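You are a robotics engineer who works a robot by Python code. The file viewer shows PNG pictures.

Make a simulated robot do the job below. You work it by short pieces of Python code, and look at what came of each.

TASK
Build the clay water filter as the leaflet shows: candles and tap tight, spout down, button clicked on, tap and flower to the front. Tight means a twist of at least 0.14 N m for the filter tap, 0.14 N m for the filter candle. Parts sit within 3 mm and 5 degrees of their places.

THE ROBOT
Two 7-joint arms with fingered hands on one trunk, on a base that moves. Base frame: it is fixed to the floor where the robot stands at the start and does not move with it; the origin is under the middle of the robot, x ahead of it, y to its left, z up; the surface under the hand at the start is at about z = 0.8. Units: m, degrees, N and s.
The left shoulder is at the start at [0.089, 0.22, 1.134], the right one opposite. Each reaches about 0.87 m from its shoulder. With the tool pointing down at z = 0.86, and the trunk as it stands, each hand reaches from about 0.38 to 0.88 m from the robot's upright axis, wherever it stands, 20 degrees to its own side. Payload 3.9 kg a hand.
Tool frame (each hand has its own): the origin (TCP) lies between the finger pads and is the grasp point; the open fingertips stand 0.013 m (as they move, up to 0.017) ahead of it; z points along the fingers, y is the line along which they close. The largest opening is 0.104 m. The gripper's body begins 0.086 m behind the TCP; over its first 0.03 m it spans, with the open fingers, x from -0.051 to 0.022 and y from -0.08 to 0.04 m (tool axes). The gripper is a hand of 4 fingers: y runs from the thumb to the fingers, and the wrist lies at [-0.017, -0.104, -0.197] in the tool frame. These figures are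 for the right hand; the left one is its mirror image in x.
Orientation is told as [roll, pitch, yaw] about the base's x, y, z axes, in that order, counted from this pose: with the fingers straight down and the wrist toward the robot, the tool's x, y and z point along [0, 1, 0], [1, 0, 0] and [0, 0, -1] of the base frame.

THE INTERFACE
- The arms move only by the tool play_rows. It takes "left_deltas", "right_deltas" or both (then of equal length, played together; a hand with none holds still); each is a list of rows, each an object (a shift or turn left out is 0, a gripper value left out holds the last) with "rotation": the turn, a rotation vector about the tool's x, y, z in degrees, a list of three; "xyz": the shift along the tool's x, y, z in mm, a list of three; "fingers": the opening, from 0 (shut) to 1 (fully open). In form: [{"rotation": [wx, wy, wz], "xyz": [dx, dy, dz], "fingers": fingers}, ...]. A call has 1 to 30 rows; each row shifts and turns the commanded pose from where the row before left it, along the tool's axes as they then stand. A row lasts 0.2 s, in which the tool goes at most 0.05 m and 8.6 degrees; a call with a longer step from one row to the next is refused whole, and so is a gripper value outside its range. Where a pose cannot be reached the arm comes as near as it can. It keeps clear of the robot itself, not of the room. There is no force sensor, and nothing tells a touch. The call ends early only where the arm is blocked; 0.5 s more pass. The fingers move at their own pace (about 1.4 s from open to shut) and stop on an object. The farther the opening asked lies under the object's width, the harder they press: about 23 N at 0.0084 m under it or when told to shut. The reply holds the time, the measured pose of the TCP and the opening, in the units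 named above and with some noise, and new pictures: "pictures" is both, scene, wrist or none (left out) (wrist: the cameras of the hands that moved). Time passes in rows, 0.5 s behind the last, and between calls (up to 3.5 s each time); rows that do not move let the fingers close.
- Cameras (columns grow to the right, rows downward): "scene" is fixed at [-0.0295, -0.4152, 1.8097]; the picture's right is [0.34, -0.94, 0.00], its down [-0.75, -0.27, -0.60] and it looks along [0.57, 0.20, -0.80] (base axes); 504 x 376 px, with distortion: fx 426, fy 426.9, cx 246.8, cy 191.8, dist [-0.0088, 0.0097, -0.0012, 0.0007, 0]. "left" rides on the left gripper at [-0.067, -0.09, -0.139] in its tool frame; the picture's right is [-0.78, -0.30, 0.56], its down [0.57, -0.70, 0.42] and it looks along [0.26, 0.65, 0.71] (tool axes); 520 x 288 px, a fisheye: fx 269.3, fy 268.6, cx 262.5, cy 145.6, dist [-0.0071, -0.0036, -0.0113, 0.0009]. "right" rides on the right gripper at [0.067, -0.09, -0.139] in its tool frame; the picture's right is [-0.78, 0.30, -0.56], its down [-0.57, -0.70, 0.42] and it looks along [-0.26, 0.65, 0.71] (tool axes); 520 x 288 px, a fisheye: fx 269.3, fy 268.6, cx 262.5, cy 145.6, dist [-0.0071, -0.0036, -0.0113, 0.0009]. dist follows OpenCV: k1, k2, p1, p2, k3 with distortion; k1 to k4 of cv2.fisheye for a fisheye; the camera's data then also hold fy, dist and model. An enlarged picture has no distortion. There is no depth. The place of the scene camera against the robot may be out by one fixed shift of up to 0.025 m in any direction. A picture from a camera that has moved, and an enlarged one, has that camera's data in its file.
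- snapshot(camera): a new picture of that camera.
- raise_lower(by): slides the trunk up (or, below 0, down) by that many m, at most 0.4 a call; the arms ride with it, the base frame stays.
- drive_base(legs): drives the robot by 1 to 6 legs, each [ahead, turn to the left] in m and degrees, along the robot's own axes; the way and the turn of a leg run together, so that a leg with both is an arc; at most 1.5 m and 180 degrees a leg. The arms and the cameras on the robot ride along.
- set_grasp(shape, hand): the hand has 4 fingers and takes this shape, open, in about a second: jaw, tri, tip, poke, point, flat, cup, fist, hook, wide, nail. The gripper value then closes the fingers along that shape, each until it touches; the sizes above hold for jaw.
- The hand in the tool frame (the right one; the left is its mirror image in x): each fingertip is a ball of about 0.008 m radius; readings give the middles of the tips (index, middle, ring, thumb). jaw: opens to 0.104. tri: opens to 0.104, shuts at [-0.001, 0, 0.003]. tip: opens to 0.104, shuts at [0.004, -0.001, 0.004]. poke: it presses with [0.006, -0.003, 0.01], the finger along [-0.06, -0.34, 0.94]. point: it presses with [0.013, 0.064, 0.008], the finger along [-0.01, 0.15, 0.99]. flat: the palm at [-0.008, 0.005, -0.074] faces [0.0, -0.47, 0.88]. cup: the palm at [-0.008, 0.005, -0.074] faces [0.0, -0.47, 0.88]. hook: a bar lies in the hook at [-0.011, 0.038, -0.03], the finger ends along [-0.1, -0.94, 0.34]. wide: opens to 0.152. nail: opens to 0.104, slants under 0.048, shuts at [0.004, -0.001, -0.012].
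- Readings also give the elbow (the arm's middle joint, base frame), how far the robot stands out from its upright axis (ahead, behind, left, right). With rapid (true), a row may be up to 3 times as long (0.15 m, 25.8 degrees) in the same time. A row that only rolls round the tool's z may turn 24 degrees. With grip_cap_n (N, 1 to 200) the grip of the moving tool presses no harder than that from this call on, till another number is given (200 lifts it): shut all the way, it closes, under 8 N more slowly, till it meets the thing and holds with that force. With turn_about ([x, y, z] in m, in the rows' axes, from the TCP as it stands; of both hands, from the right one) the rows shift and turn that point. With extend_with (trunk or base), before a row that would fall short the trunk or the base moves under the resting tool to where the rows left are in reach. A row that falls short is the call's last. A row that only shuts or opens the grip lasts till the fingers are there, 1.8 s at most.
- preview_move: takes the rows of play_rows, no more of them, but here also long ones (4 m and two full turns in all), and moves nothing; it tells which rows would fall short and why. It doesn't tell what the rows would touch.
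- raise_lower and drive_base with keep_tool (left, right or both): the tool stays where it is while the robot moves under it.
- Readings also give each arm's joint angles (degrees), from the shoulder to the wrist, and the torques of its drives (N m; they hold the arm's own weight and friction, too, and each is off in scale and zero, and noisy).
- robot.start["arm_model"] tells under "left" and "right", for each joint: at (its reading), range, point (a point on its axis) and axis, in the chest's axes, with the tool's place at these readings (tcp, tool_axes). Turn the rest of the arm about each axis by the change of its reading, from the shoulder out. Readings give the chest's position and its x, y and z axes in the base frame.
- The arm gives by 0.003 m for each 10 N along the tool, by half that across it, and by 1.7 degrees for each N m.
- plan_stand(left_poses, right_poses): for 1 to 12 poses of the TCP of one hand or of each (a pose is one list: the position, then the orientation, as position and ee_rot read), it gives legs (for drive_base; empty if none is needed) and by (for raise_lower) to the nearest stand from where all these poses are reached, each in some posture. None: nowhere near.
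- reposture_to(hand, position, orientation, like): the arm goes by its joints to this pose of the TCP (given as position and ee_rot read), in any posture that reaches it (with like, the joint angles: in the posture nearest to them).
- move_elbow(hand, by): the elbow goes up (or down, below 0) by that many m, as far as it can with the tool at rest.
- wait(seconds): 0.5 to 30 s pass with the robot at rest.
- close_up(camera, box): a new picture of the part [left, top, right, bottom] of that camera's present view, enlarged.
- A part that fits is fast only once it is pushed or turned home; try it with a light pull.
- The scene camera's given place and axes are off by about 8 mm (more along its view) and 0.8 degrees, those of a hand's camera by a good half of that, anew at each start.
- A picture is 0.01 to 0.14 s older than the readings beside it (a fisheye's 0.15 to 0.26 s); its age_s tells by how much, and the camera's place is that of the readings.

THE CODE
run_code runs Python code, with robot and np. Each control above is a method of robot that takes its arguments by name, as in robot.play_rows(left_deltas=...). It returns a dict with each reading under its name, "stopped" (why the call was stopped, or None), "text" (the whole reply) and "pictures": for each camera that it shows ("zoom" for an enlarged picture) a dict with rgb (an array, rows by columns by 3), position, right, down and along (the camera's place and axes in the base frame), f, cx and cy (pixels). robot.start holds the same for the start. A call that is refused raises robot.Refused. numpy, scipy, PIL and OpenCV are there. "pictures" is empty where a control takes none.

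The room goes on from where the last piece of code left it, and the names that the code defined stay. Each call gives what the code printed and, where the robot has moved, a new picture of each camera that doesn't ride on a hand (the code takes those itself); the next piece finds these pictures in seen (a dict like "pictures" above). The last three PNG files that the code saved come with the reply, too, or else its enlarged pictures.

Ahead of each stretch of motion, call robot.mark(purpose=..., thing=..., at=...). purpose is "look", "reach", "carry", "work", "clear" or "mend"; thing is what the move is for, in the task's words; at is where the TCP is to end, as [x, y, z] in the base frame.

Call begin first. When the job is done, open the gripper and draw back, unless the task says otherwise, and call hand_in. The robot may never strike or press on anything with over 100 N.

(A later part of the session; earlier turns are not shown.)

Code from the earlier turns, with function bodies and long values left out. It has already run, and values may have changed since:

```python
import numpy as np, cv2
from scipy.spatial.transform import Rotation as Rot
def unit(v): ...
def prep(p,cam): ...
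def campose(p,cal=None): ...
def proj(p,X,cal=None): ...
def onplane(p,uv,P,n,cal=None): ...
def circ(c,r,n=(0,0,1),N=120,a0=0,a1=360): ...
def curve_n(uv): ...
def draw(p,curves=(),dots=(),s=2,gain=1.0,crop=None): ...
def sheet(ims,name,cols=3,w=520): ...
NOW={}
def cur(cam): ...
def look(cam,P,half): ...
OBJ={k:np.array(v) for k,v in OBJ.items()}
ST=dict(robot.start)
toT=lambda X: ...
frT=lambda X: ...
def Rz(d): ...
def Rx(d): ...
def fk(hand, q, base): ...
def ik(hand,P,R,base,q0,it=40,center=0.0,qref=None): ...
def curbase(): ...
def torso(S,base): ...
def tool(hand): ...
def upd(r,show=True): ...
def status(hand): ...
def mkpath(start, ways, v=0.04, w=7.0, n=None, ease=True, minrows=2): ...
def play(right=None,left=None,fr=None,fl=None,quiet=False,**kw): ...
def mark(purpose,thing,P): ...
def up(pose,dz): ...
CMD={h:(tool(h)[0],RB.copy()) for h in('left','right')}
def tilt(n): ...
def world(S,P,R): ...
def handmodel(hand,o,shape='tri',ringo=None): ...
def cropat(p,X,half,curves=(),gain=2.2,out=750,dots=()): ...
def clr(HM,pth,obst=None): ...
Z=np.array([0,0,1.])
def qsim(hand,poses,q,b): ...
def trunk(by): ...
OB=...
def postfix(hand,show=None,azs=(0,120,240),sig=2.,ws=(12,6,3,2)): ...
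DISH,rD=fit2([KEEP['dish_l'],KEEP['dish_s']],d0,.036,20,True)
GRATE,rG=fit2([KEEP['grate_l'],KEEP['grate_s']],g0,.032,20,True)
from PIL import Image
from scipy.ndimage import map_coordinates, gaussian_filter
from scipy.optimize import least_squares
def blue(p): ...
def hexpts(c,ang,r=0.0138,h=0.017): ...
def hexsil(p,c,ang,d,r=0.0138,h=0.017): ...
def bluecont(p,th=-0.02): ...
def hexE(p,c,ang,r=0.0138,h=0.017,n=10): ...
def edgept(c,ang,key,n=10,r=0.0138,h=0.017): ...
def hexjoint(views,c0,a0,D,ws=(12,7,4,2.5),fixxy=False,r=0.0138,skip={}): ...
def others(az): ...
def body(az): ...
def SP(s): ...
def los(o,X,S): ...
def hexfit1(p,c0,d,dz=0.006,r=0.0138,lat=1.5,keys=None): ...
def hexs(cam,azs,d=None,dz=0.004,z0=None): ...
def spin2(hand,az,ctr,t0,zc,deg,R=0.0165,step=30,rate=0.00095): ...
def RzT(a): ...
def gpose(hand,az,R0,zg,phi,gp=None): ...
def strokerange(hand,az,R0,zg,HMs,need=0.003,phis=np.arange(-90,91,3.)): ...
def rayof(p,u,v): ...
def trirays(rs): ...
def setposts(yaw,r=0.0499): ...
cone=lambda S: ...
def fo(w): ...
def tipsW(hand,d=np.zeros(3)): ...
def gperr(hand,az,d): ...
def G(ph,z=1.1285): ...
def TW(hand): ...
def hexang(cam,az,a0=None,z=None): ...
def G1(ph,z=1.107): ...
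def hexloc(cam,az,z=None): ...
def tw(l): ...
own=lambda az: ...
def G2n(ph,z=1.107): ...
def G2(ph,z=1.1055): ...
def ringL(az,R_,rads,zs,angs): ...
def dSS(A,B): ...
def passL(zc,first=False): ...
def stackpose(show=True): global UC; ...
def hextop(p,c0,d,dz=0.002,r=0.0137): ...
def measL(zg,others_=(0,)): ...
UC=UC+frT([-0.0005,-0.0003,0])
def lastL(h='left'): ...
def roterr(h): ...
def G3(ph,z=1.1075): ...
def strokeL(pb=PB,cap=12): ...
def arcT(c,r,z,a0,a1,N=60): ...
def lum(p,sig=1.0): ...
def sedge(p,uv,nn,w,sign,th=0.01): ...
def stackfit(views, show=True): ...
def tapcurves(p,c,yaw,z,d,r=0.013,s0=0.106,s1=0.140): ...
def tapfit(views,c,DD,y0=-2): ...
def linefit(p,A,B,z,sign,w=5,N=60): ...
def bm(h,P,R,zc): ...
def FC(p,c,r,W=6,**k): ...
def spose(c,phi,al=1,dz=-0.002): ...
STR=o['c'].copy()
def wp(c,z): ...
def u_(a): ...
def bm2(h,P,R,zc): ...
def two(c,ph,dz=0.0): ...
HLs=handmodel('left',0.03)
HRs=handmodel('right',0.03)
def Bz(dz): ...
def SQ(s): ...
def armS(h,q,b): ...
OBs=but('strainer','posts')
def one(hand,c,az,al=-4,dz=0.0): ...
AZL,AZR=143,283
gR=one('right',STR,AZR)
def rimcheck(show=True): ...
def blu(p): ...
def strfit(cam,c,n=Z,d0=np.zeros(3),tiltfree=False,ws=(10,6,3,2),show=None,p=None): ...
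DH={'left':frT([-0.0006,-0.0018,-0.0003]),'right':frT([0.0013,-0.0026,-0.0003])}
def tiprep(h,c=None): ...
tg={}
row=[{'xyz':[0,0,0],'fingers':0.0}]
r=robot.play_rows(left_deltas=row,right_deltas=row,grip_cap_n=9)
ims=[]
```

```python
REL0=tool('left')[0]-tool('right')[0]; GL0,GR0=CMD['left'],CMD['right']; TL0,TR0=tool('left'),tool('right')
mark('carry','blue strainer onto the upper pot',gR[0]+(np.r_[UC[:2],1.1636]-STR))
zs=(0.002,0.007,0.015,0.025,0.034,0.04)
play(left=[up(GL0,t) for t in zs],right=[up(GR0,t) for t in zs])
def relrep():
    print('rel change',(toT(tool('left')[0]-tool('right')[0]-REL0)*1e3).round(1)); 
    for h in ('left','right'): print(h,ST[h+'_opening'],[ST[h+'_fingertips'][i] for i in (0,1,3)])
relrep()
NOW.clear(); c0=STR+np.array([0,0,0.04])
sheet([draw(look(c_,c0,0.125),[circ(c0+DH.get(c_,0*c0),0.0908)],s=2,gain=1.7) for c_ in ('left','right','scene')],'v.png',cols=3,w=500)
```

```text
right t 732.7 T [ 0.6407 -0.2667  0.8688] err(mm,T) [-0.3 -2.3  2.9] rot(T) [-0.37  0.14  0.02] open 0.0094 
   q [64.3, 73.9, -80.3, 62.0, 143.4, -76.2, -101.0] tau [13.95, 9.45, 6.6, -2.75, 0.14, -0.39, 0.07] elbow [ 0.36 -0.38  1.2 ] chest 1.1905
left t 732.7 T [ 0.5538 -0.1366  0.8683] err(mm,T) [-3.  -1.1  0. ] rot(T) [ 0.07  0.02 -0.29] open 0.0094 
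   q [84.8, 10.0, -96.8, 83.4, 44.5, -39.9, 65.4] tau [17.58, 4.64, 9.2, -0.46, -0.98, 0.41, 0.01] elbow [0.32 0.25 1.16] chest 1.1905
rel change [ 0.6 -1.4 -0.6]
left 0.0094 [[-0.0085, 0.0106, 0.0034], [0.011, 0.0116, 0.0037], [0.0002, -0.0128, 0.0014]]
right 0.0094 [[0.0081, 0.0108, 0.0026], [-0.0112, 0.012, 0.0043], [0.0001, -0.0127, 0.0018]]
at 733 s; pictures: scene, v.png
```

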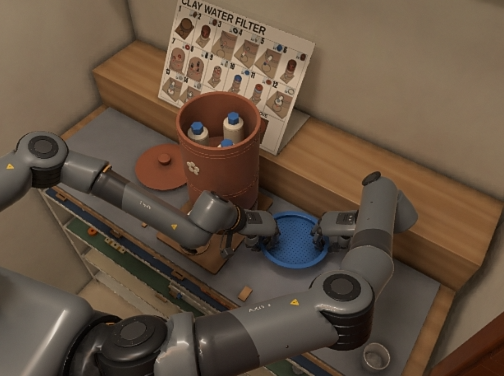

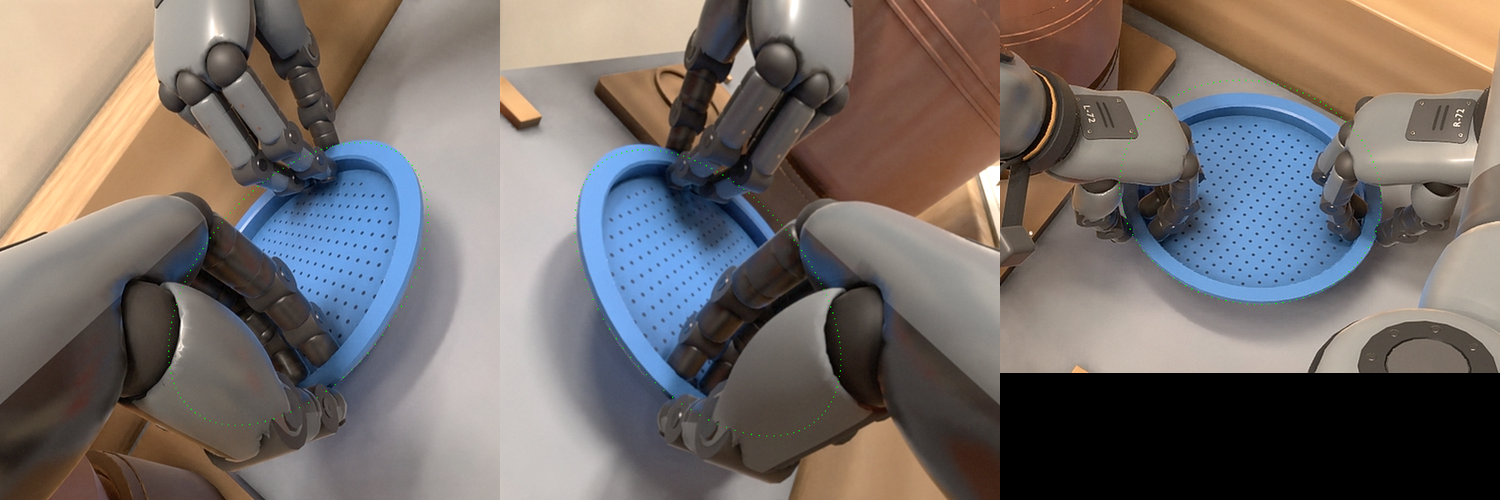

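```python
def strpose(c,n,cams=('scene','left','right'),D_=None,ws=(14,8,5,3,2),verbose=True):
    D_=D_ or {}; PP={k:look(k,c,0.125) for k in cams}; t=np.radians(np.arange(0,360,2.))
    def geo(x):
        nn=unit(n+frT([x[3],x[4],0])/57.3); e1=unit(np.cross(frT([0,1,0]),nn)); e2=np.cross(nn,e1); return c+x[:3]/1e3,nn,np.outer(np.cos(t),e1)+np.outer(np.sin(t),e2)
    def cur_(x,k):
        cc,nn,U=geo(x); cc=cc+D_.get(k,0*c); o=campose(PP[k])[0]; X=cc+0.0908*U; near=((o-X)*U).sum(1)>0
        return X-np.outer(near,nn)*0.003,cc
    x=np.zeros(5)
    for w in ws:
        ob=[]
        for k,p in PP.items():
            B=blu(p); X,cc=cur_(x,k); uv=proj(p,X); nn=curve_n(proj(p,cc+0.0908*geo(x)[2])); cu=proj(p,cc[None])[0]; nn=nn*np.sign(((uv-cu)*nn).sum(1))[:,None]
            bs=lambda q:map_coordinates(B,[q[:,1],q[:,0]],order=1,mode='constant',cval=0.08)
            s=np.arange(-w,w+.01,0.2); g=np.array([bs(uv+(j-0.6)*nn)-bs(uv+(j+0.6)*nn) for j in s]); i=g.argmax(0); q=uv+s[i][:,None]*nn
            ok=(i>0)&(i<len(s)-1)&(g.max(0)>0.025)&(bs(q-4*nn)>0.10)&(bs(q-8*nn)>0.11)&(bs(q+4*nn)<0.07)
            ob.append((k,q,nn,ok))
        f=lambda y:np.concatenate([(((proj(PP[k],cur_(y,k)[0])-q)*nn).sum(1))[ok] for k,q,nn,ok in ob]+[y*0.03])
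        s_=least_squares(f,x,loss='cauchy' if w<6 else 'soft_l1',f_scale=0.7); x=s_.x
    cc,nn,U=geo(x)
    if verbose: print('strainer',toT(cc).round(4),'tilt',np.round(tilt(nn),2),'n',[int(o_[3].sum()) for o_ in ob],'res',np.median(abs(s_.fun)).round(2))
    return cc,nn,[draw(p,[cur_(x,k)[0]],s=2,gain=1.7) for k,p in PP.items()]
n0=unit(frT(np.tan(np.radians(6))*u_(33)+[0,0,1]))
cS,nS,ims=strpose(STR+np.array([0,0,0.036]),n0,D_=DH)
r=robot.wait(seconds=1.0); upd(r,False); NOW.clear()
cS,nS,ims=strpose(cS,nS,D_=DH,ws=(6,4,3,2))
relrep(); sheet(ims,'v.png',cols=3,w=500)
```

```text
strainer [ 0.6202 -0.1846  0.867 ] tilt [5.7  2.82] n [121, 37, 62] res 0.57
strainer [ 0.6202 -0.1847  0.8669] tilt [5.91 3.21] n [120, 30, 64] res 0.56
rel change [ 0.5 -1.5 -0.6]
left 0.0094 [[-0.0085, 0.0106, 0.0034], [0.011, 0.0116, 0.0037], [0.0002, -0.0128, 0.0014]]
right 0.0094 [[0.0081, 0.0108, 0.0026], [-0.0112, 0.012, 0.0043], [0.0001, -0.0127, 0.0018]]
at 734 s; pictures: scene, v.png
```

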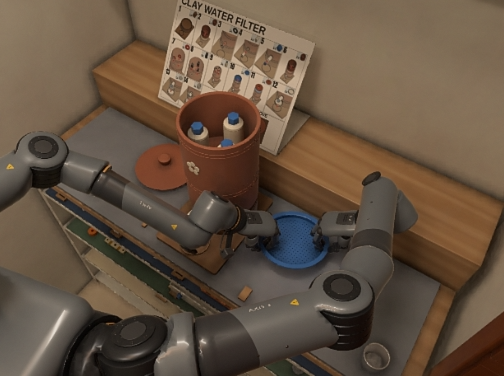

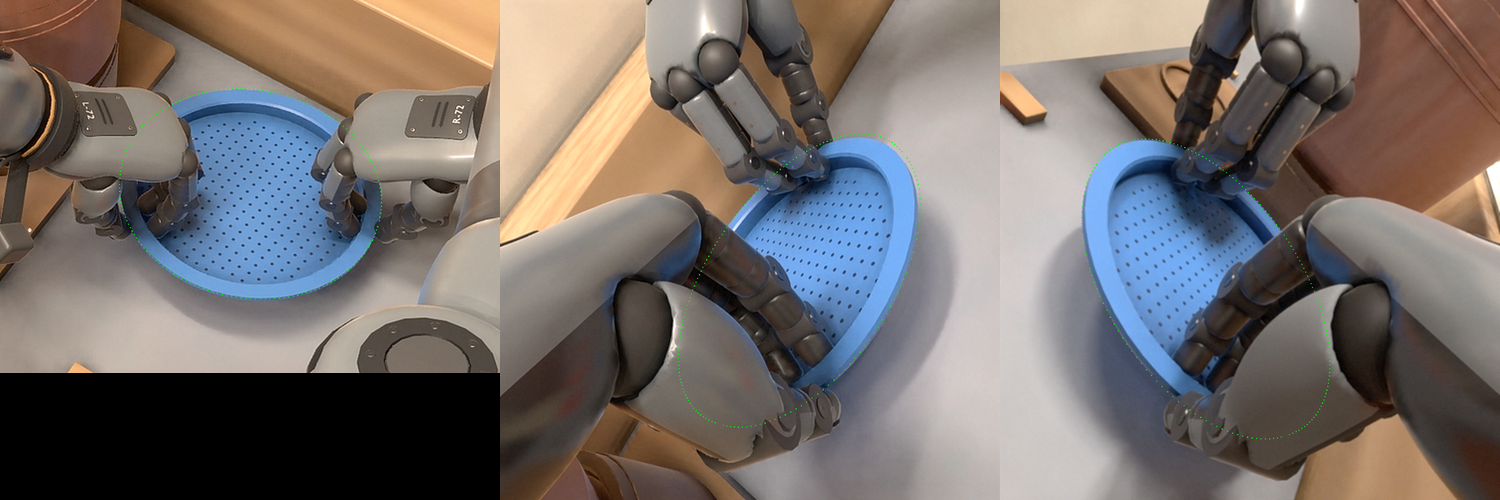

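```python
for k in range(2):
    r=robot.wait(seconds=1.5); upd(r,False); NOW.clear()
    cS,nS,ims=strpose(cS,nS,D_=DH,ws=(5,3,2)); print(ST['t'])
relrep()
ims=[]
for h,oth in (('left','right'),('right','left')):
    T_=tipsW(h,DH[h])[[0,1,3]]; X=T_.mean(0)
    print(h,[round(float((t-cS)@nS),4) for t in T_])
    for cam in (oth,h):
        p=look(cam,X,0.05); ims.append(cropat(p,X,0.04,gain=1.8))
sheet(ims,'v.png',cols=2,w=500)
```

```text
strainer [ 0.6201 -0.1848  0.8669] tilt [6.03 3.38] n [119, 30, 64] res 0.45
735.2
strainer [ 0.6202 -0.1847  0.867 ] tilt [5.75 3.25] n [119, 30, 64] res 0.51
736.7
rel change [ 0.6 -1.5 -0.6]
left 0.0089 [[-0.0081, 0.0108, 0.0039], [0.011, 0.0116, 0.0037], [0.0001, -0.0132, 0.0022]]
right 0.0094 [[0.0081, 0.0108, 0.0026], [-0.0112, 0.012, 0.0043], [0.0001, -0.0127, 0.0018]]
left [-0.0058, -0.0034, -0.0059]
right [-0.0031, -0.0026, -0.0037]
at 737 s; pictures: scene, v.png
```

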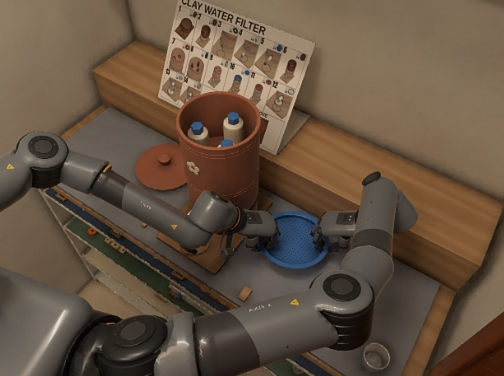

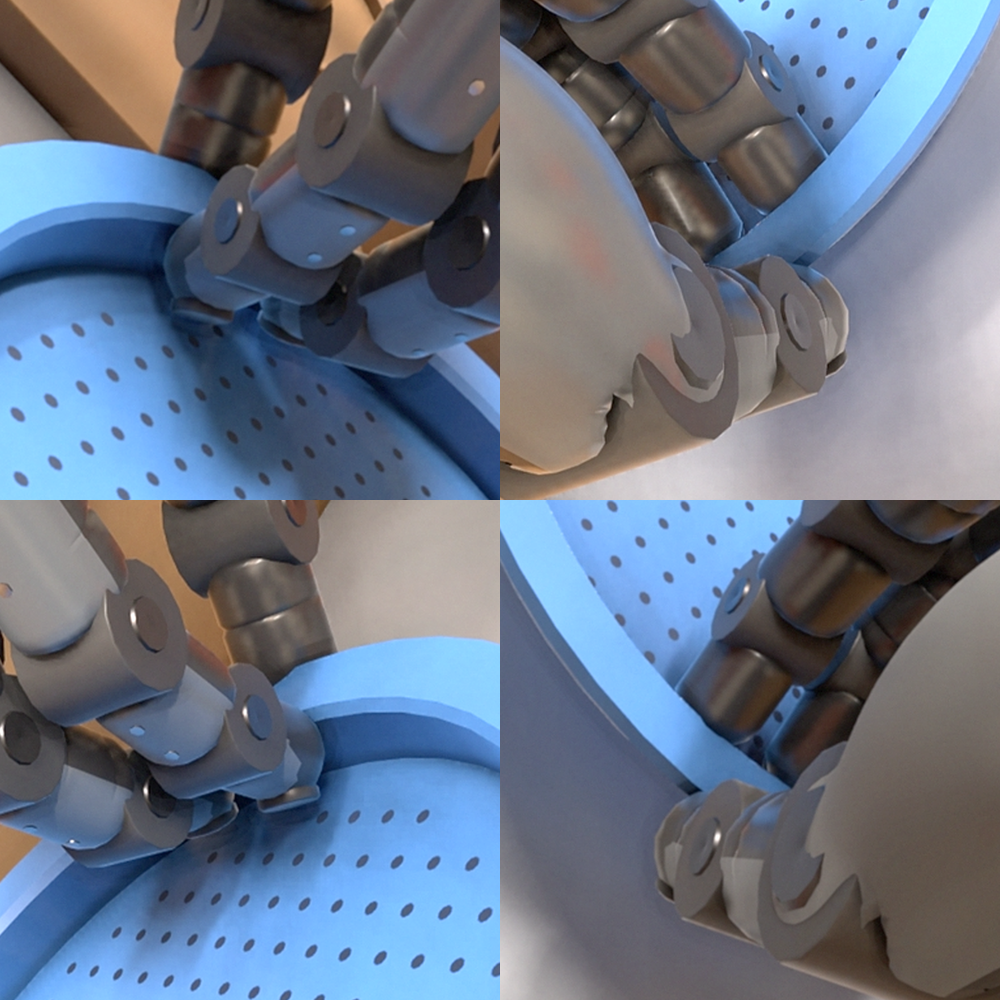

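```python
def rotn(n1,n2,k=1.0):
    ax=np.cross(n1,n2); s=np.linalg.norm(ax)
    return np.eye(3) if s<1e-9 else Rot.from_rotvec(ax/s*np.arcsin(s)*k).as_matrix()
def rigid(pose,c,c2,Rc): return (c2+Rc@(pose[0]-c),Rc@pose[1])
def carry2(L0,R0,c,n,cs,ks,dl=np.zeros(3)):
    N=len(cs); PL=[];PR=[]
    for i,(c2,k) in enumerate(zip(cs,ks)):
        Rc=rotn(n,Z,k); a=rigid(L0,c,c2,Rc); PL.append((a[0]+dl*(i+1)/N,a[1])); PR.append(rigid(R0,c,c2,Rc))
    return PL,PR
def curve(c,ways,v=0.025): return [p_[0] for p_ in mkpath((c,np.eye(3)),[(w_,np.eye(3)) for w_ in ways],v=v)]
dT=0.15; c1=cS+[0,0,dT]; top=np.r_[UC[:2],1.192]
ways=[np.r_[c1[:2],1.15],np.r_[c1[:2]+frT([0,0.012,0])[:2],1.205],np.r_[(c1*0.5+top*0.5)[:2],1.215],top+frT([0,-0.02,0.012]),top]
cs_=curve(c1,ways); ks=np.clip(np.arange(1,len(cs_)+1)/9,0,1)
PL,PR=carry2(up(CMD['left'],dT),up(CMD['right'],dT),c1,nS,cs_,ks)
sL=qsim('left',PL,np.array(ST['left_joint angles']),Bz(dT)); sR=qsim('right',PR,np.array(ST['right_joint angles']),Bz(dT))
print(len(cs_)); print(SQ(sL),clr(HLs,PL,OBs)); print(SQ(sR),clr(HRs,PR,OBs))
print('pair',min(dSS(armS('left',a,Bz(dT)),armS('right',b,Bz(dT))) for a,b in zip(sL['Q'],sR['Q'])),'arm-pot',min(OB['pots'](armS('left',q,Bz(dT))) for q in sL['Q']))
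ringS=lambda c,n:np.c_[np.vstack([circ(c,0.091,n,N=36),circ(c-0.014*n,0.081,n,N=36)]),np.zeros(72)]
print([round(1e3*OB['pots'](ringS(c,rotn(nS,Z,k)@nS))) for c,k in zip(cs_,ks)])
```

```text
19
e0.000 m26 q6 41 dq5 env0.169 torso0.121 [89, 55, -83, 118, 61, -46, 43] {'pots': (16.7, 18)}
e0.000 m21 q6 66 dq3 env0.119 torso0.211 [73, 73, -62, 90, 129, -66, -64] {'pots': (16.8, 18)}
pair 0.09218023565437936 arm-pot 0.031554191258537014
[37, 37, 37, 37, 37, 37, 36, 42, 46, 40, 38, 40, 40, 40, 38, 35, 30, 22, 18]
at 737 s; pictures: none, as the robot has not moved
```

```python
z0=CMD['left'][0][2]; trunk(dT); dz=CMD['left'][0][2]-z0; relrep()
c1=cS+[0,0,dz]
cs_=curve(c1,ways); ks=np.clip(np.arange(1,len(cs_)+1)/9,0,1)
PL,PR=carry2(CMD['left'],CMD['right'],c1,nS,cs_,ks,dl=frT([-0.002,0.001,0]))
play(left=PL,right=PR); relrep()
NOW.clear()
sheet([draw(look(c_,top-[0,0,0.015],0.135),[circ(UC,0.092),circ(top,0.0908)],s=2,gain=1.7) for c_ in ('left','right','scene')],'v.png',cols=2,w=700)
```

```text
dz 0.15080000000000005
left t 739.3 T [ 0.5534 -0.135   1.0171] err(mm,T) [-3.4  0.6 -1.2] rot(T) [ 0.19  0.21 -0.29] open 0.0075 
   q [84.6, 9.8, -97.0, 83.1, 44.3, -39.8, 65.6] tau [18.37, 4.64, 9.42, 0.39, -1.0, 0.49, 0.09] elbow [0.32 0.25 1.32] chest 1.3413
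right t 739.3 T [ 0.6413 -0.2682  1.0185] err(mm,T) [ 0.3 -3.8  2.6] rot(T) [-0.32  0.13  0.01] open 0.0091 
   q [64.3, 73.7, -80.7, 61.7, 143.6, -76.0, -101.3] tau [15.56, 9.46, 7.06, -1.5, 0.39, -0.64, 0.11] elbow [ 0.36 -0.38  1.35] chest 1.3413
rel change [-0.4  1.7 -1.5]
left 0.0075 [[-0.0081, 0.0108, 0.0039], [0.0113, 0.0071, 0.0022], [0.0003, -0.0129, 0.0012]]
right 0.0091 [[0.0082, 0.0116, 0.0038], [-0.0111, 0.0062, 0.0021], [-0.0007, -0.0117, 0.0015]]
right t 744.0 T [ 0.6366 -0.0474  1.1898] err(mm,T) [-2.5 -2.5  1.2] rot(T) [-0.51 -0.21  0.22] open 0.0 
   q [82.4, 74.6, -75.4, 89.9, 135.8, -63.0, -67.9] tau [15.46, 6.45, 8.91, -1.97, 0.03, 0.2, 0.05] elbow [ 0.37 -0.36  1.41] chest 1.3433
left t 744.0 T [0.5497 0.0856 1.1905] err(mm,T) [-3.   0.7  0.7] rot(T) [ 0.12  0.02 -0.13] open 0.0002 
   q [91.8, 56.0, -87.2, 119.0, 60.6, -43.3, 45.5] tau [17.86, 5.05, 9.94, -1.23, -1.0, 0.47, 0.04] elbow [0.23 0.44 1.42] chest 1.3433
rel change [0.5 1.5 0.6]
left 0.0002 [[-0.0073, 0.0044, 0.0045], [0.0112, 0.0021, 0.0029], [0.0005, -0.0065, 0.0013]]
right 0.0 [[0.0077, 0.0043, 0.0041], [-0.0108, 0.0019, 0.0025], [-0.0001, -0.0048, 0.0035]]
at 744 s; pictures: scene, v.png
```

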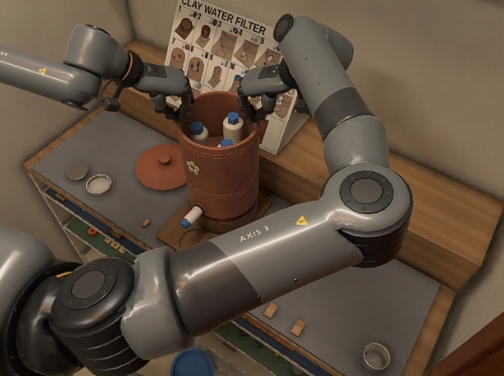

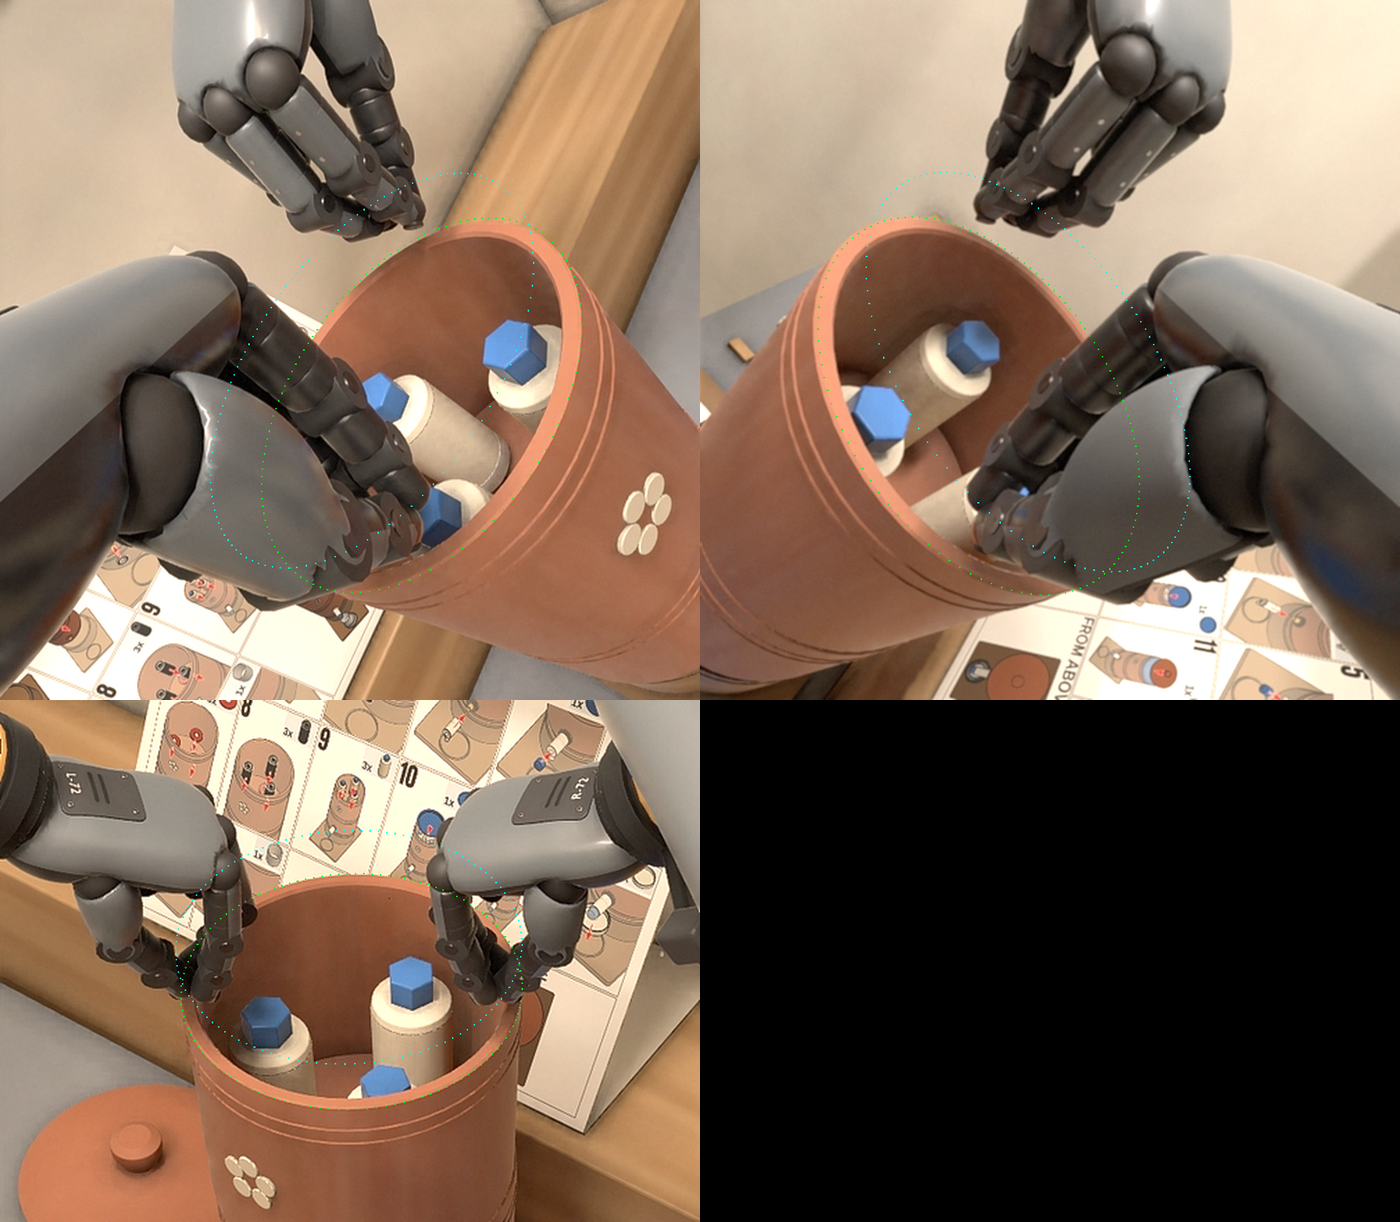

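```python
p=cur('scene'); a=draw(p,s=2,gain=1.8)
z=robot.close_up(camera='scene',box=[130,286,250,376])['pictures']['zoom']; z=prep(z,'scene'); b=draw(z,s=2,gain=2.5)
W=Image.new('RGB',(1008,752*2)); W.paste(a,(0,0)); W.paste(b,(0,752)); W.save('v.png')
print(ST['robot x, y, heading'],ST['stands out'],ST['trunk travel left (down, up)'])
for zz in (0.0,0.014,0.1,0.25): X=onplane(p,np.array([[192.,368.]]),np.array([0,0,zz]),Z)[0]; print(zz,X.round(3),toT(X).round(3))
print(robot.start['text'][:1500])
```

```text
[-0.0019, 0.0031, -0.0] [0.651, 0.235, 0.436, 0.513] [-0.795, 0.145]
0.0 [ 0.359 -0.048  0.   ] [0.36  0.042 0.   ]
0.014 [ 0.356 -0.051  0.014] [0.358 0.039 0.014]
0.1 [ 0.338 -0.068  0.1  ] [0.345 0.018 0.1  ]
0.25 [ 0.307 -0.098  0.25 ] [ 0.321 -0.019  0.25 ]
t: 0.0
left_position: [0.5348, 0.1075, 1.1281]
left_ee_rot: [-0.1, 0.0, 0.0]
left_opening: 0.1036
left_shape: jaw
left_fingertips: [[-0.0116, 0.0591, 0.0028], [0.0103, 0.0598, 0.0039], [0.0353, 0.06, -0.0002], [-0.0004, -0.0607, 0.0008]]
left_joint angles: [64.9, 46.3, -27.7, 122.5, 57.0, -115.2, 63.7]
left_joint torques: [16.95, 5.25, 7.36, 1.04, -1.02, 0.44, 0.04]
left_elbow: [0.3375, 0.3691, 1.0859]
right_position: [0.535, -0.2865, 1.1635]
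right_ee_rot: [0.0, 0.0, 0.0]
right_opening: 0.1036
right_shape: jaw
right_fingertips: [[0.0111, 0.0593, 0.0031], [-0.0107, 0.0596, 0.0046], [-0.0344, 0.0589, 0.0], [0.0001, -0.0603, 0.0015]]
right_joint angles: [52.3, 80.2, -12.4, 119.4, 79.8, -97.5, 45.6]
right_joint torques: [10.98, 7.62, 7.23, -2.07, -1.06, 0.46, 0.08]
right_elbow: [0.2125, -0.4804, 1.1465]
trunk travel left (down, up): [-0.575, 0.365]
robot x, y, heading: [-0.0019, 0.003, -0.0]
stands out: [0.612, 0.235, 0.444, 0.558]
chest position: [-0.0002, -0.0004, 1.1222]
chest axes: [[1.0, 0.0, -0.0002], [0.0, 1.0, 0.0001], [0.0002, -0.0001, 1.0]]
at 744 s; pictures: v.png
```

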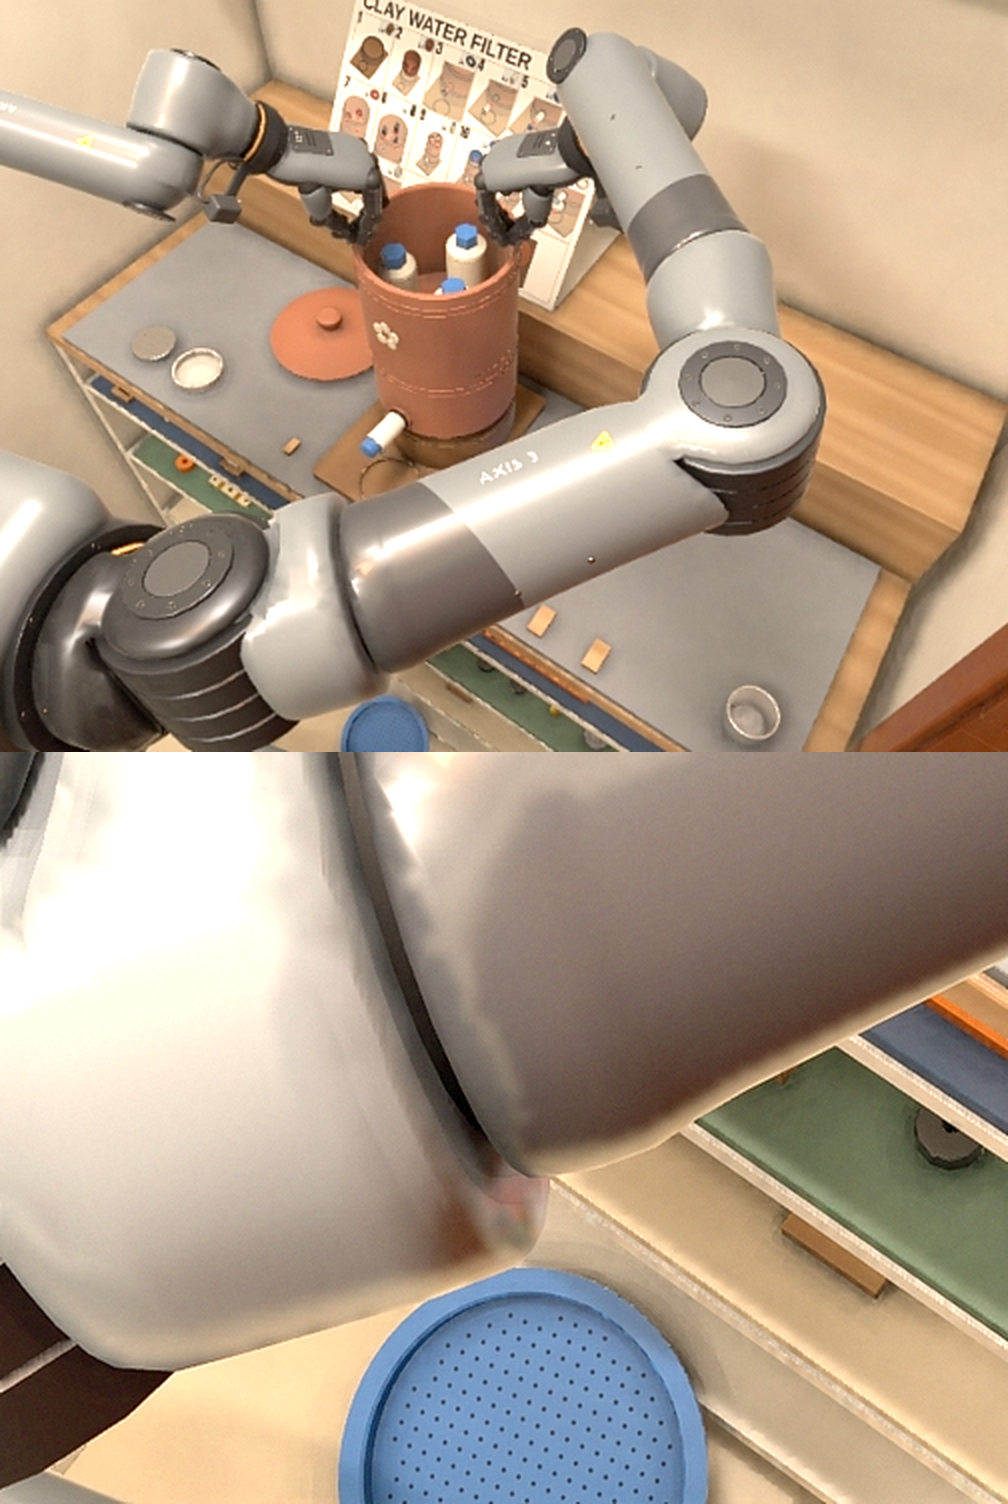

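```python
NOW.clear()
dS=postfix('scene',azs=())
for nm,c,r_ in (('lid',OBJ['lid'][:3],0.0918),('dish',DISH if np.ndim(DISH)==1 else None,0.036),('grate',GRATE,0.032)):
    c=np.array(c[:3]); o=FC(look('scene',c,r_+0.02),c,r_,W=8,freer=False); print(nm,(toT(o['c']-c)*1e3).round(1),o['k'])
z=prep(robot.close_up(camera='scene',box=[150,316,230,376])['pictures']['zoom'],'scene')
cF=frT([0.35,0.035,0.0142]); o=FC(z,cF,0.0908,W=40,freer=False); cF=o['c']; print('strainer on floor',toT(cF).round(4),o['k'],round(o['rms'],2))
o2=FC(z,cF,0.0908,W=6,freer=True); print(o2['r'])
sheet([draw(cur('left'),s=2,gain=1.5),draw(cur('right'),s=2,gain=1.5),draw(z,[circ(cF,0.0908)],s=2,gain=2.2)],'v.png',cols=1,w=900)
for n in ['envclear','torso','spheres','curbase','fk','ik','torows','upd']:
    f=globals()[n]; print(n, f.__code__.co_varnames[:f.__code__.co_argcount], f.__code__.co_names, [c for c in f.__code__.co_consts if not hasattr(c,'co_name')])
```

```text
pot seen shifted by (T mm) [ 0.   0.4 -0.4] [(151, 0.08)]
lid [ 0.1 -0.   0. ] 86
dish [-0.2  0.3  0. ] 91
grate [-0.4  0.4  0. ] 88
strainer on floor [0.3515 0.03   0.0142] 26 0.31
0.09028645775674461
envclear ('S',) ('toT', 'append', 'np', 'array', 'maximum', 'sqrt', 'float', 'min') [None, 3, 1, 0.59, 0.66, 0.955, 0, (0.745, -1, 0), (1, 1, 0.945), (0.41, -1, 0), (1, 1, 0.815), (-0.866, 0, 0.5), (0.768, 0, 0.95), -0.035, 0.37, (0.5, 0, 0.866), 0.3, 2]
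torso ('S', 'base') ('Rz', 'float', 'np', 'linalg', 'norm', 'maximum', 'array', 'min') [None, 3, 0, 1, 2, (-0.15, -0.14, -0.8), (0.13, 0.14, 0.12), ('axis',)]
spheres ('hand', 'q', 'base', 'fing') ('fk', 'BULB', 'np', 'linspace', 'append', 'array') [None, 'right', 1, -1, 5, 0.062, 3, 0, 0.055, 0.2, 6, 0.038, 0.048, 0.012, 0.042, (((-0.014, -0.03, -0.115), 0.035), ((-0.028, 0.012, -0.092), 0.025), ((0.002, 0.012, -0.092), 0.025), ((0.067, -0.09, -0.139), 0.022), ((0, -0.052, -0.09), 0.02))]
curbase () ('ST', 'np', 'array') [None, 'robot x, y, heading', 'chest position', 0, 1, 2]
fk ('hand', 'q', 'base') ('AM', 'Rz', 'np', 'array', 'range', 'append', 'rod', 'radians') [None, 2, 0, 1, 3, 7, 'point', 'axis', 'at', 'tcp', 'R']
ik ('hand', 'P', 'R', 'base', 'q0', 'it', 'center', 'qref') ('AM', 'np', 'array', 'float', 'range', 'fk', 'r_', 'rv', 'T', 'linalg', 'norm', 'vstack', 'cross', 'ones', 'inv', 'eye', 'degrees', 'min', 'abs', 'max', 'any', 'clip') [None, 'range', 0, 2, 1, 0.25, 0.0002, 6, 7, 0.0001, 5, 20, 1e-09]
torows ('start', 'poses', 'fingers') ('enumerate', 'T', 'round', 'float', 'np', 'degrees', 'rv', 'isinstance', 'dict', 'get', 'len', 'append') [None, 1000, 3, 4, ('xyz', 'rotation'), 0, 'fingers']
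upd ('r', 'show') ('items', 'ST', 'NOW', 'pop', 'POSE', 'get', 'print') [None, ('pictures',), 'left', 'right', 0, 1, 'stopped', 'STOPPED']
at 744 s; pictures: v.png
```

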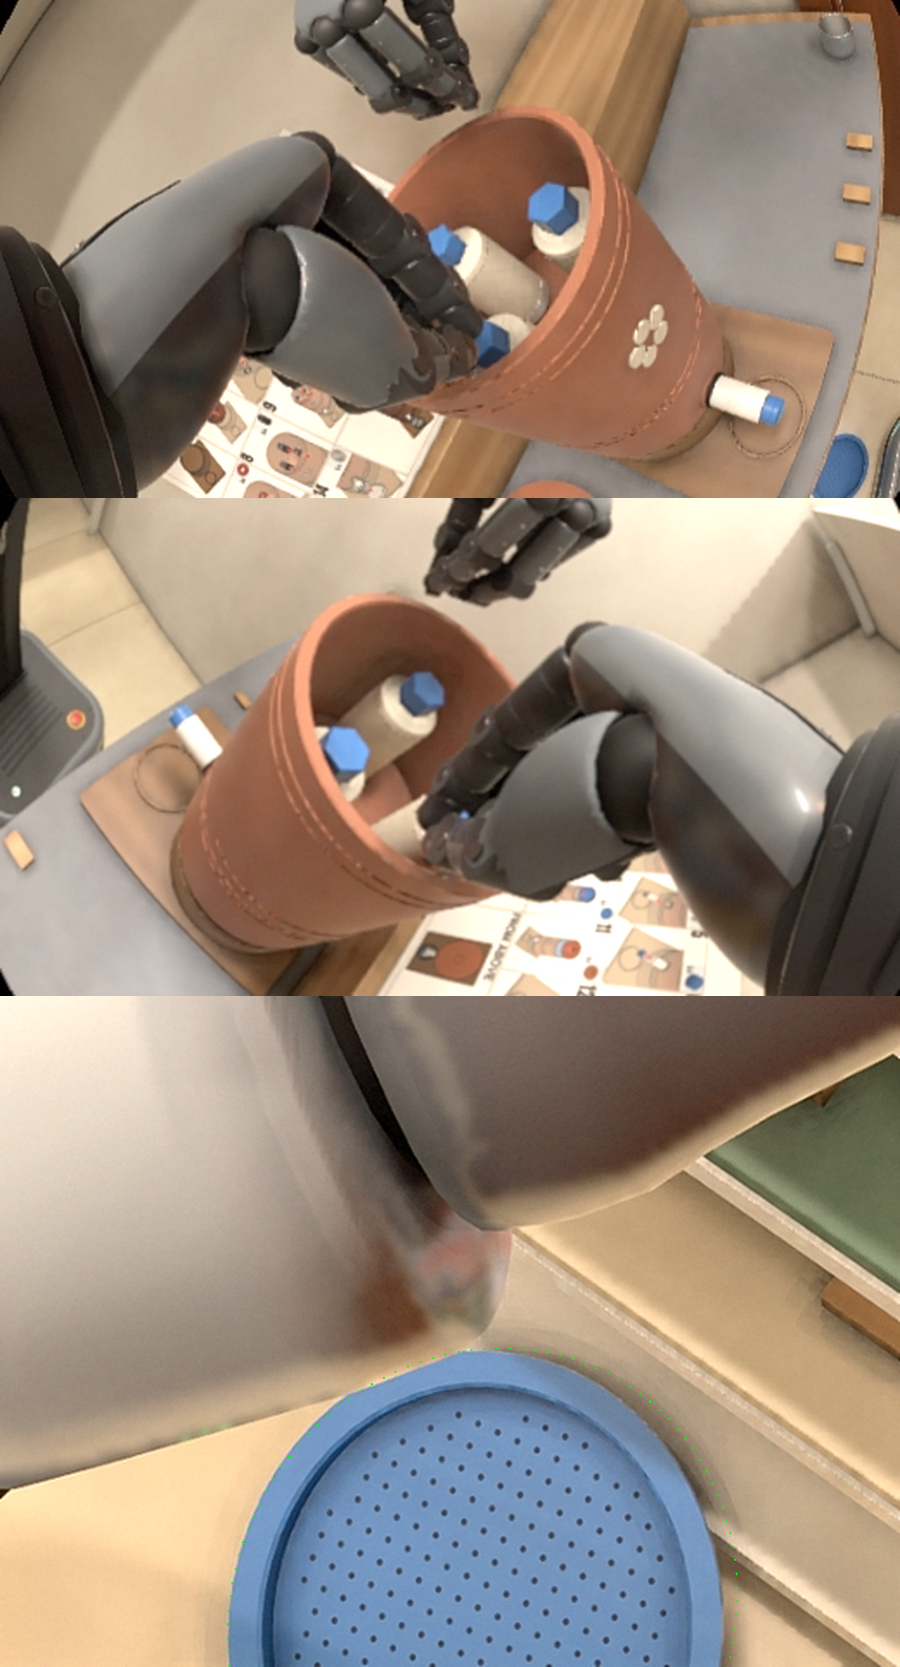

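```python
zl=look('left',cF,0.16); 
def strpose2(PP,c,n,D_={},ws=(14,8,5,3,2),pri=0.03):
    t=np.radians(np.arange(0,360,2.))
    def geo(x):
        nn=unit(n+frT([x[3],x[4],x[5]])/57.3); e1=unit(np.cross(frT([0.1,1,0]),nn)); e2=np.cross(nn,e1); return c+x[:3]/1e3,nn,np.outer(np.cos(t),e1)+np.outer(np.sin(t),e2)
    def cur_(x,k):
        cc,nn,U=geo(x); cc=cc+D_.get(k,0*c); o=campose(PP[k])[0]; X=cc+0.0908*U; near=((o-X)*U).sum(1)>0
        if (o-cc)@nn<0: near=~near
        return X-np.outer(near,nn)*0.003,cc
    x=np.zeros(6)
    for w in ws:
        ob=[]
        for k,p in PP.items():
            B=blu(p); X,cc=cur_(x,k); uv=proj(p,X); nn=curve_n(proj(p,cc+0.0908*geo(x)[2])); cu=proj(p,cc[None])[0]; nn=nn*np.sign(((uv-cu)*nn).sum(1))[:,None]
            bs=lambda q:map_coordinates(B,[q[:,1],q[:,0]],order=1,mode='constant',cval=0.08)
            s=np.arange(-w,w+.01,0.2); g=np.array([bs(uv+(j-0.6)*nn)-bs(uv+(j+0.6)*nn) for j in s]); i=g.argmax(0); q=uv+s[i][:,None]*nn
            ok=(i>0)&(i<len(s)-1)&(g.max(0)>0.025)&(bs(q-4*nn)>0.09)&(bs(q-7*nn)>0.10)&(bs(q+4*nn)<0.07)
            ob.append((k,q,nn,ok))
        f=lambda y:np.concatenate([(((proj(PP[k],cur_(y,k)[0])-q)*nn).sum(1))[ok] for k,q,nn,ok in ob]+[y*pri])
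        s_=least_squares(f,x,loss='cauchy' if w<6 else 'soft_l1',f_scale=0.7); x=s_.x
    cc,nn,U=geo(x)
    print('strainer',toT(cc).round(4),'n',toT(nn).round(3),'tilt %.1f'%np.degrees(np.arccos(nn[2])),'pts',[int(o_[3].sum()) for o_ in ob],'res',np.median(abs(s_.fun)).round(2))
    return cc,nn,[draw(p,[cur_(x,k)[0]],s=2,gain=1.9) for k,p in PP.items()]
cF,nF,ims=strpose2({'scene':z,'left':zl},frT([0.342,0.025,0.035]),unit(frT([-0.25,0,1])),ws=(30,20,12,8,5,3,2))
sheet(ims,'v.png',cols=2,w=750)
```

```text
strainer [0.3401 0.0235 0.0384] n [-0.372 -0.002  0.928] tilt 21.9 pts [88, 128] res 0.22
at 744 s; pictures: v.png
```

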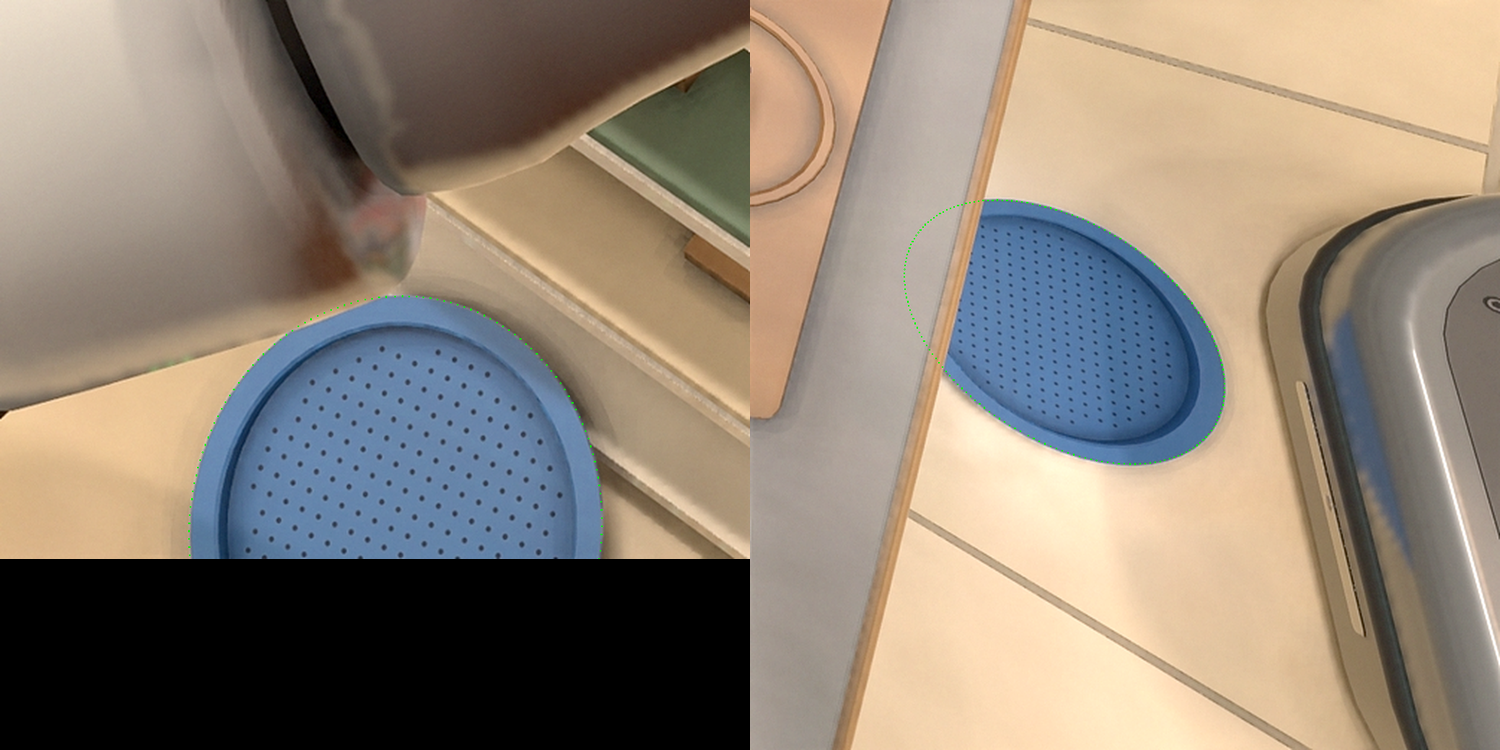

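```python
def dstr(S,c,n):
    E_=S[:,:3]-c; h=E_@n; r=np.linalg.norm(E_-np.outer(h,n),axis=1)
    def bx(r0,r1,h0,h1):
        dr=np.maximum(r0-r,r-r1); dh=np.maximum(h0-h,h-h1)
        return np.hypot(np.maximum(dr,0),np.maximum(dh,0))+np.minimum(np.maximum(dr,dh),0)
    return np.minimum.reduce([bx(0.0775,0.091,-0.003,0),bx(0.0775,0.0815,-0.0142,0),bx(-1,0.0815,-0.0142,-0.0115)])-S[:,3]
AX=frT([1,0,0]); BX=frT([0,1,0])
def platepose(c,n,gam,dl,mis,roll,r,h,side=1):
    eu=unit(Z-n*(Z@n)); el=np.cross(n,eu); el=el*np.sign(el@BX)*side
    dirn=lambda a:np.cos(np.radians(a))*eu+np.sin(np.radians(a))*el
    X=c+r*dirn(gam)+(h-0.0128)*n; z0=-dirn(gam+dl); y0=n; x0=np.cross(y0,z0)
    R_=np.c_[x0,y0,z0]@Rz(roll*side)@Rx(mis)
    return (X-R_@np.array([0,-0.001,0.0035]),R_),z0
cF0=frT([0.343,0.0235,0.0433]); nF0=nF
print('check pitch',toT(platepose(cF0,nF0,90,0,35,0,0.066,0)[0][1][:,2]).round(2))
def evalgrip(x,c,n,o=0.04,hand='left',full=False):
    gam,dl,mis,roll,r,h=x; (P_,R_),z0=platepose(c,n,gam,dl,mis,roll,r,h,1 if hand=='left' else -1)
    HM=handmodel(hand,o); cl=[]
    for s in (0,0.012,0.025,0.04):
        S=world(HM,P_-z0*s,R_); cl.append([(S[:,2]-S[:,3]).min(),(0.41-(S[:,:3]@AX+S[:,3])).min(),dstr(S,c,n).min()])
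    return np.array(cl).min(0)
res=[]
for gam in (70,78,86):
  for dl in (10,20,30):
    for mis in (25,32,40,48):
      for roll in (-15,0,15):
        for h in (0.0,0.003,0.006):
            x=(gam,dl,mis,roll,0.064,h); e_=evalgrip(x,cF0,nF0); res.append((min(e_[0]/1.5,e_[1]/2,e_[2]),x,e_))
for m in (25,32,40,48):
    for r_ in sorted([r_ for r_ in res if r_[1][2]==m],key=lambda t:-t[0])[:3]: print(r_[1],(r_[2]*1e3).round(1))
```

```text
check pitch [ 0.22 -0.82 -0.53]
(70, 20, 25, -15, 0.064, 0.006) [ -3.4 -14.4   6.6]
(78, 10, 25, -15, 0.064, 0.006) [ -4.3 -14.8   6.7]
(70, 20, 25, -15, 0.064, 0.003) [ -6.2 -15.5   4.5]
(70, 30, 32, -15, 0.064, 0.006) [4.4 8.  4.2]
(78, 20, 32, -15, 0.064, 0.006) [ 3.8 15.   4.4]
(86, 10, 32, -15, 0.064, 0.006) [ 3.2 22.4  4.7]
(78, 20, 40, 0, 0.064, 0.003) [ 6.7 26.   4.1]
(70, 30, 40, 0, 0.064, 0.003) [ 7.3 19.1  4.1]
(86, 10, 40, 0, 0.064, 0.003) [ 5.8 33.1  4.1]
(78, 10, 48, 0, 0.064, 0.006) [16.9 17.5  1.6]
(86, 10, 48, 0, 0.064, 0.006) [10.9 35.3  1.6]
(70, 20, 48, 0, 0.064, 0.006) [19.8 16.4  1.4]
at 744 s; pictures: none, as the robot has not moved
```

```python
from scipy.optimize import minimize
def cost(y):
    x=(y[0],y[1],y[2],y[3],0.064,y[4]/1e3); e_=evalgrip(x,cF0,nF0)*1e3
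    return max(0,14-e_[0])**2+max(0,16-e_[1])**2*0.5+max(0,4.5-e_[2])**2*8+0.5*y[2]+0.01*y[3]**2+0.01*y[1]**2
s=minimize(cost,[73,22,42,0,4],method='Nelder-Mead',options=dict(maxiter=400,xatol=0.3,fatol=0.05)); XG=(*s.x[:4],0.064,s.x[4]/1e3); print(np.round(XG,3),(evalgrip(XG,cF0,nF0)*1e3).round(1))
(Pp,Rp),zp=platepose(cF0,nF0,*XG); print(toT(Pp).round(3),toT(Rp[:,2]).round(2),toT(Rp[:,1]).round(2),'wrist',toT(Pp+Rp@[0.017,-0.104,-0.197]).round(3))
rng=np.array(robot.start['arm_model']['left']['range'])
def iks(hand,P_,R_,b,nst=12,seed=0):
    rg=np.array(robot.start['arm_model'][hand]['range']); g=np.random.default_rng(seed); out=[]
    for k in range(nst):
        q0=np.array([30,30,-40,70,40,-50,0.])+g.normal(size=7)*[25,20,40,15,60,20,70]; q0=np.clip(q0,rg[:,0]+5,rg[:,1]-5)
        q,e=ik(hand,P_,R_,b,q0,it=80,center=0.05)[:2]
        if np.max(np.abs(e))<0.002:
            S=armS(hand,q,b); out.append((round(min((q-rg[:,0]).min(),(rg[:,1]-q).min())),np.round(q).astype(int).tolist(),'floor %.3f'%(S[:,2]-S[:,3]).min(),'torso %.3f'%torso(S,b),'elbow',toT(fk(hand,q,b)[2][3]).round(2).tolist()))
    return sorted(out,key=lambda t:-t[0])
for back in (0.15,0.22,0.28):
    b=np.array([-back,0.003,0,0.565]); print(back); [print('  ',o) for o in iks('left',Pp,Rp,b)[:3]]
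```

```text
[73.294 18.932 39.179  0.     0.064  0.004] [13.4 15.7  5. ]
[0.362 0.087 0.045] [ 0.27 -0.77 -0.58] [-0.26 -0.63  0.73] wrist [0.352 0.306 0.089]
0.15
0.22
0.28
at 744 s; pictures: none, as the robot has not moved
```

```python
b=np.array([-0.22,0.003,0,0.565])
print(ik('left',Pp,Rp,b,np.array([30,30,-40,70,40,-50,0.]),it=80,center=0.05))
print(fk('left',np.array(ST['left_joint angles']),curbase())[2].round(3))
def eerot(R_):
    R00=np.array([[0,1,0],[1,0,0],[0,0,-1.]]).T
    return Rot.from_matrix(R_@R00.T).as_euler('xyz',degrees=True)
print(eerot(tool('left')[1]).round(1),ST['left_ee_rot'])
r=robot.plan_stand(left_poses=[list(map(float,np.r_[Pp,eerot(Rp)]))]); print(r['text'][:600] if isinstance(r,dict) else r)
```

```text
(array([  42.3506,    5.8096,   -5.8264,   22.9864,   97.7551,  -84.5731, -138.0325]), 0.06941543793800538)
[[0.071 0.154 1.343]
 [0.091 0.217 1.364]
 [0.159 0.268 1.382]
 [0.335 0.365 1.419]
 [0.383 0.265 1.395]
 [0.472 0.044 1.373]
 [0.499 0.017 1.334]]
[  6.2  -6.5 -52. ] [6.0, -6.6, -52.0]
legs: [[0.0, -90.0], [-0.15, 0.0], [0.0, 30.0]]
by: -0.7
at 744 s; pictures: scene
```

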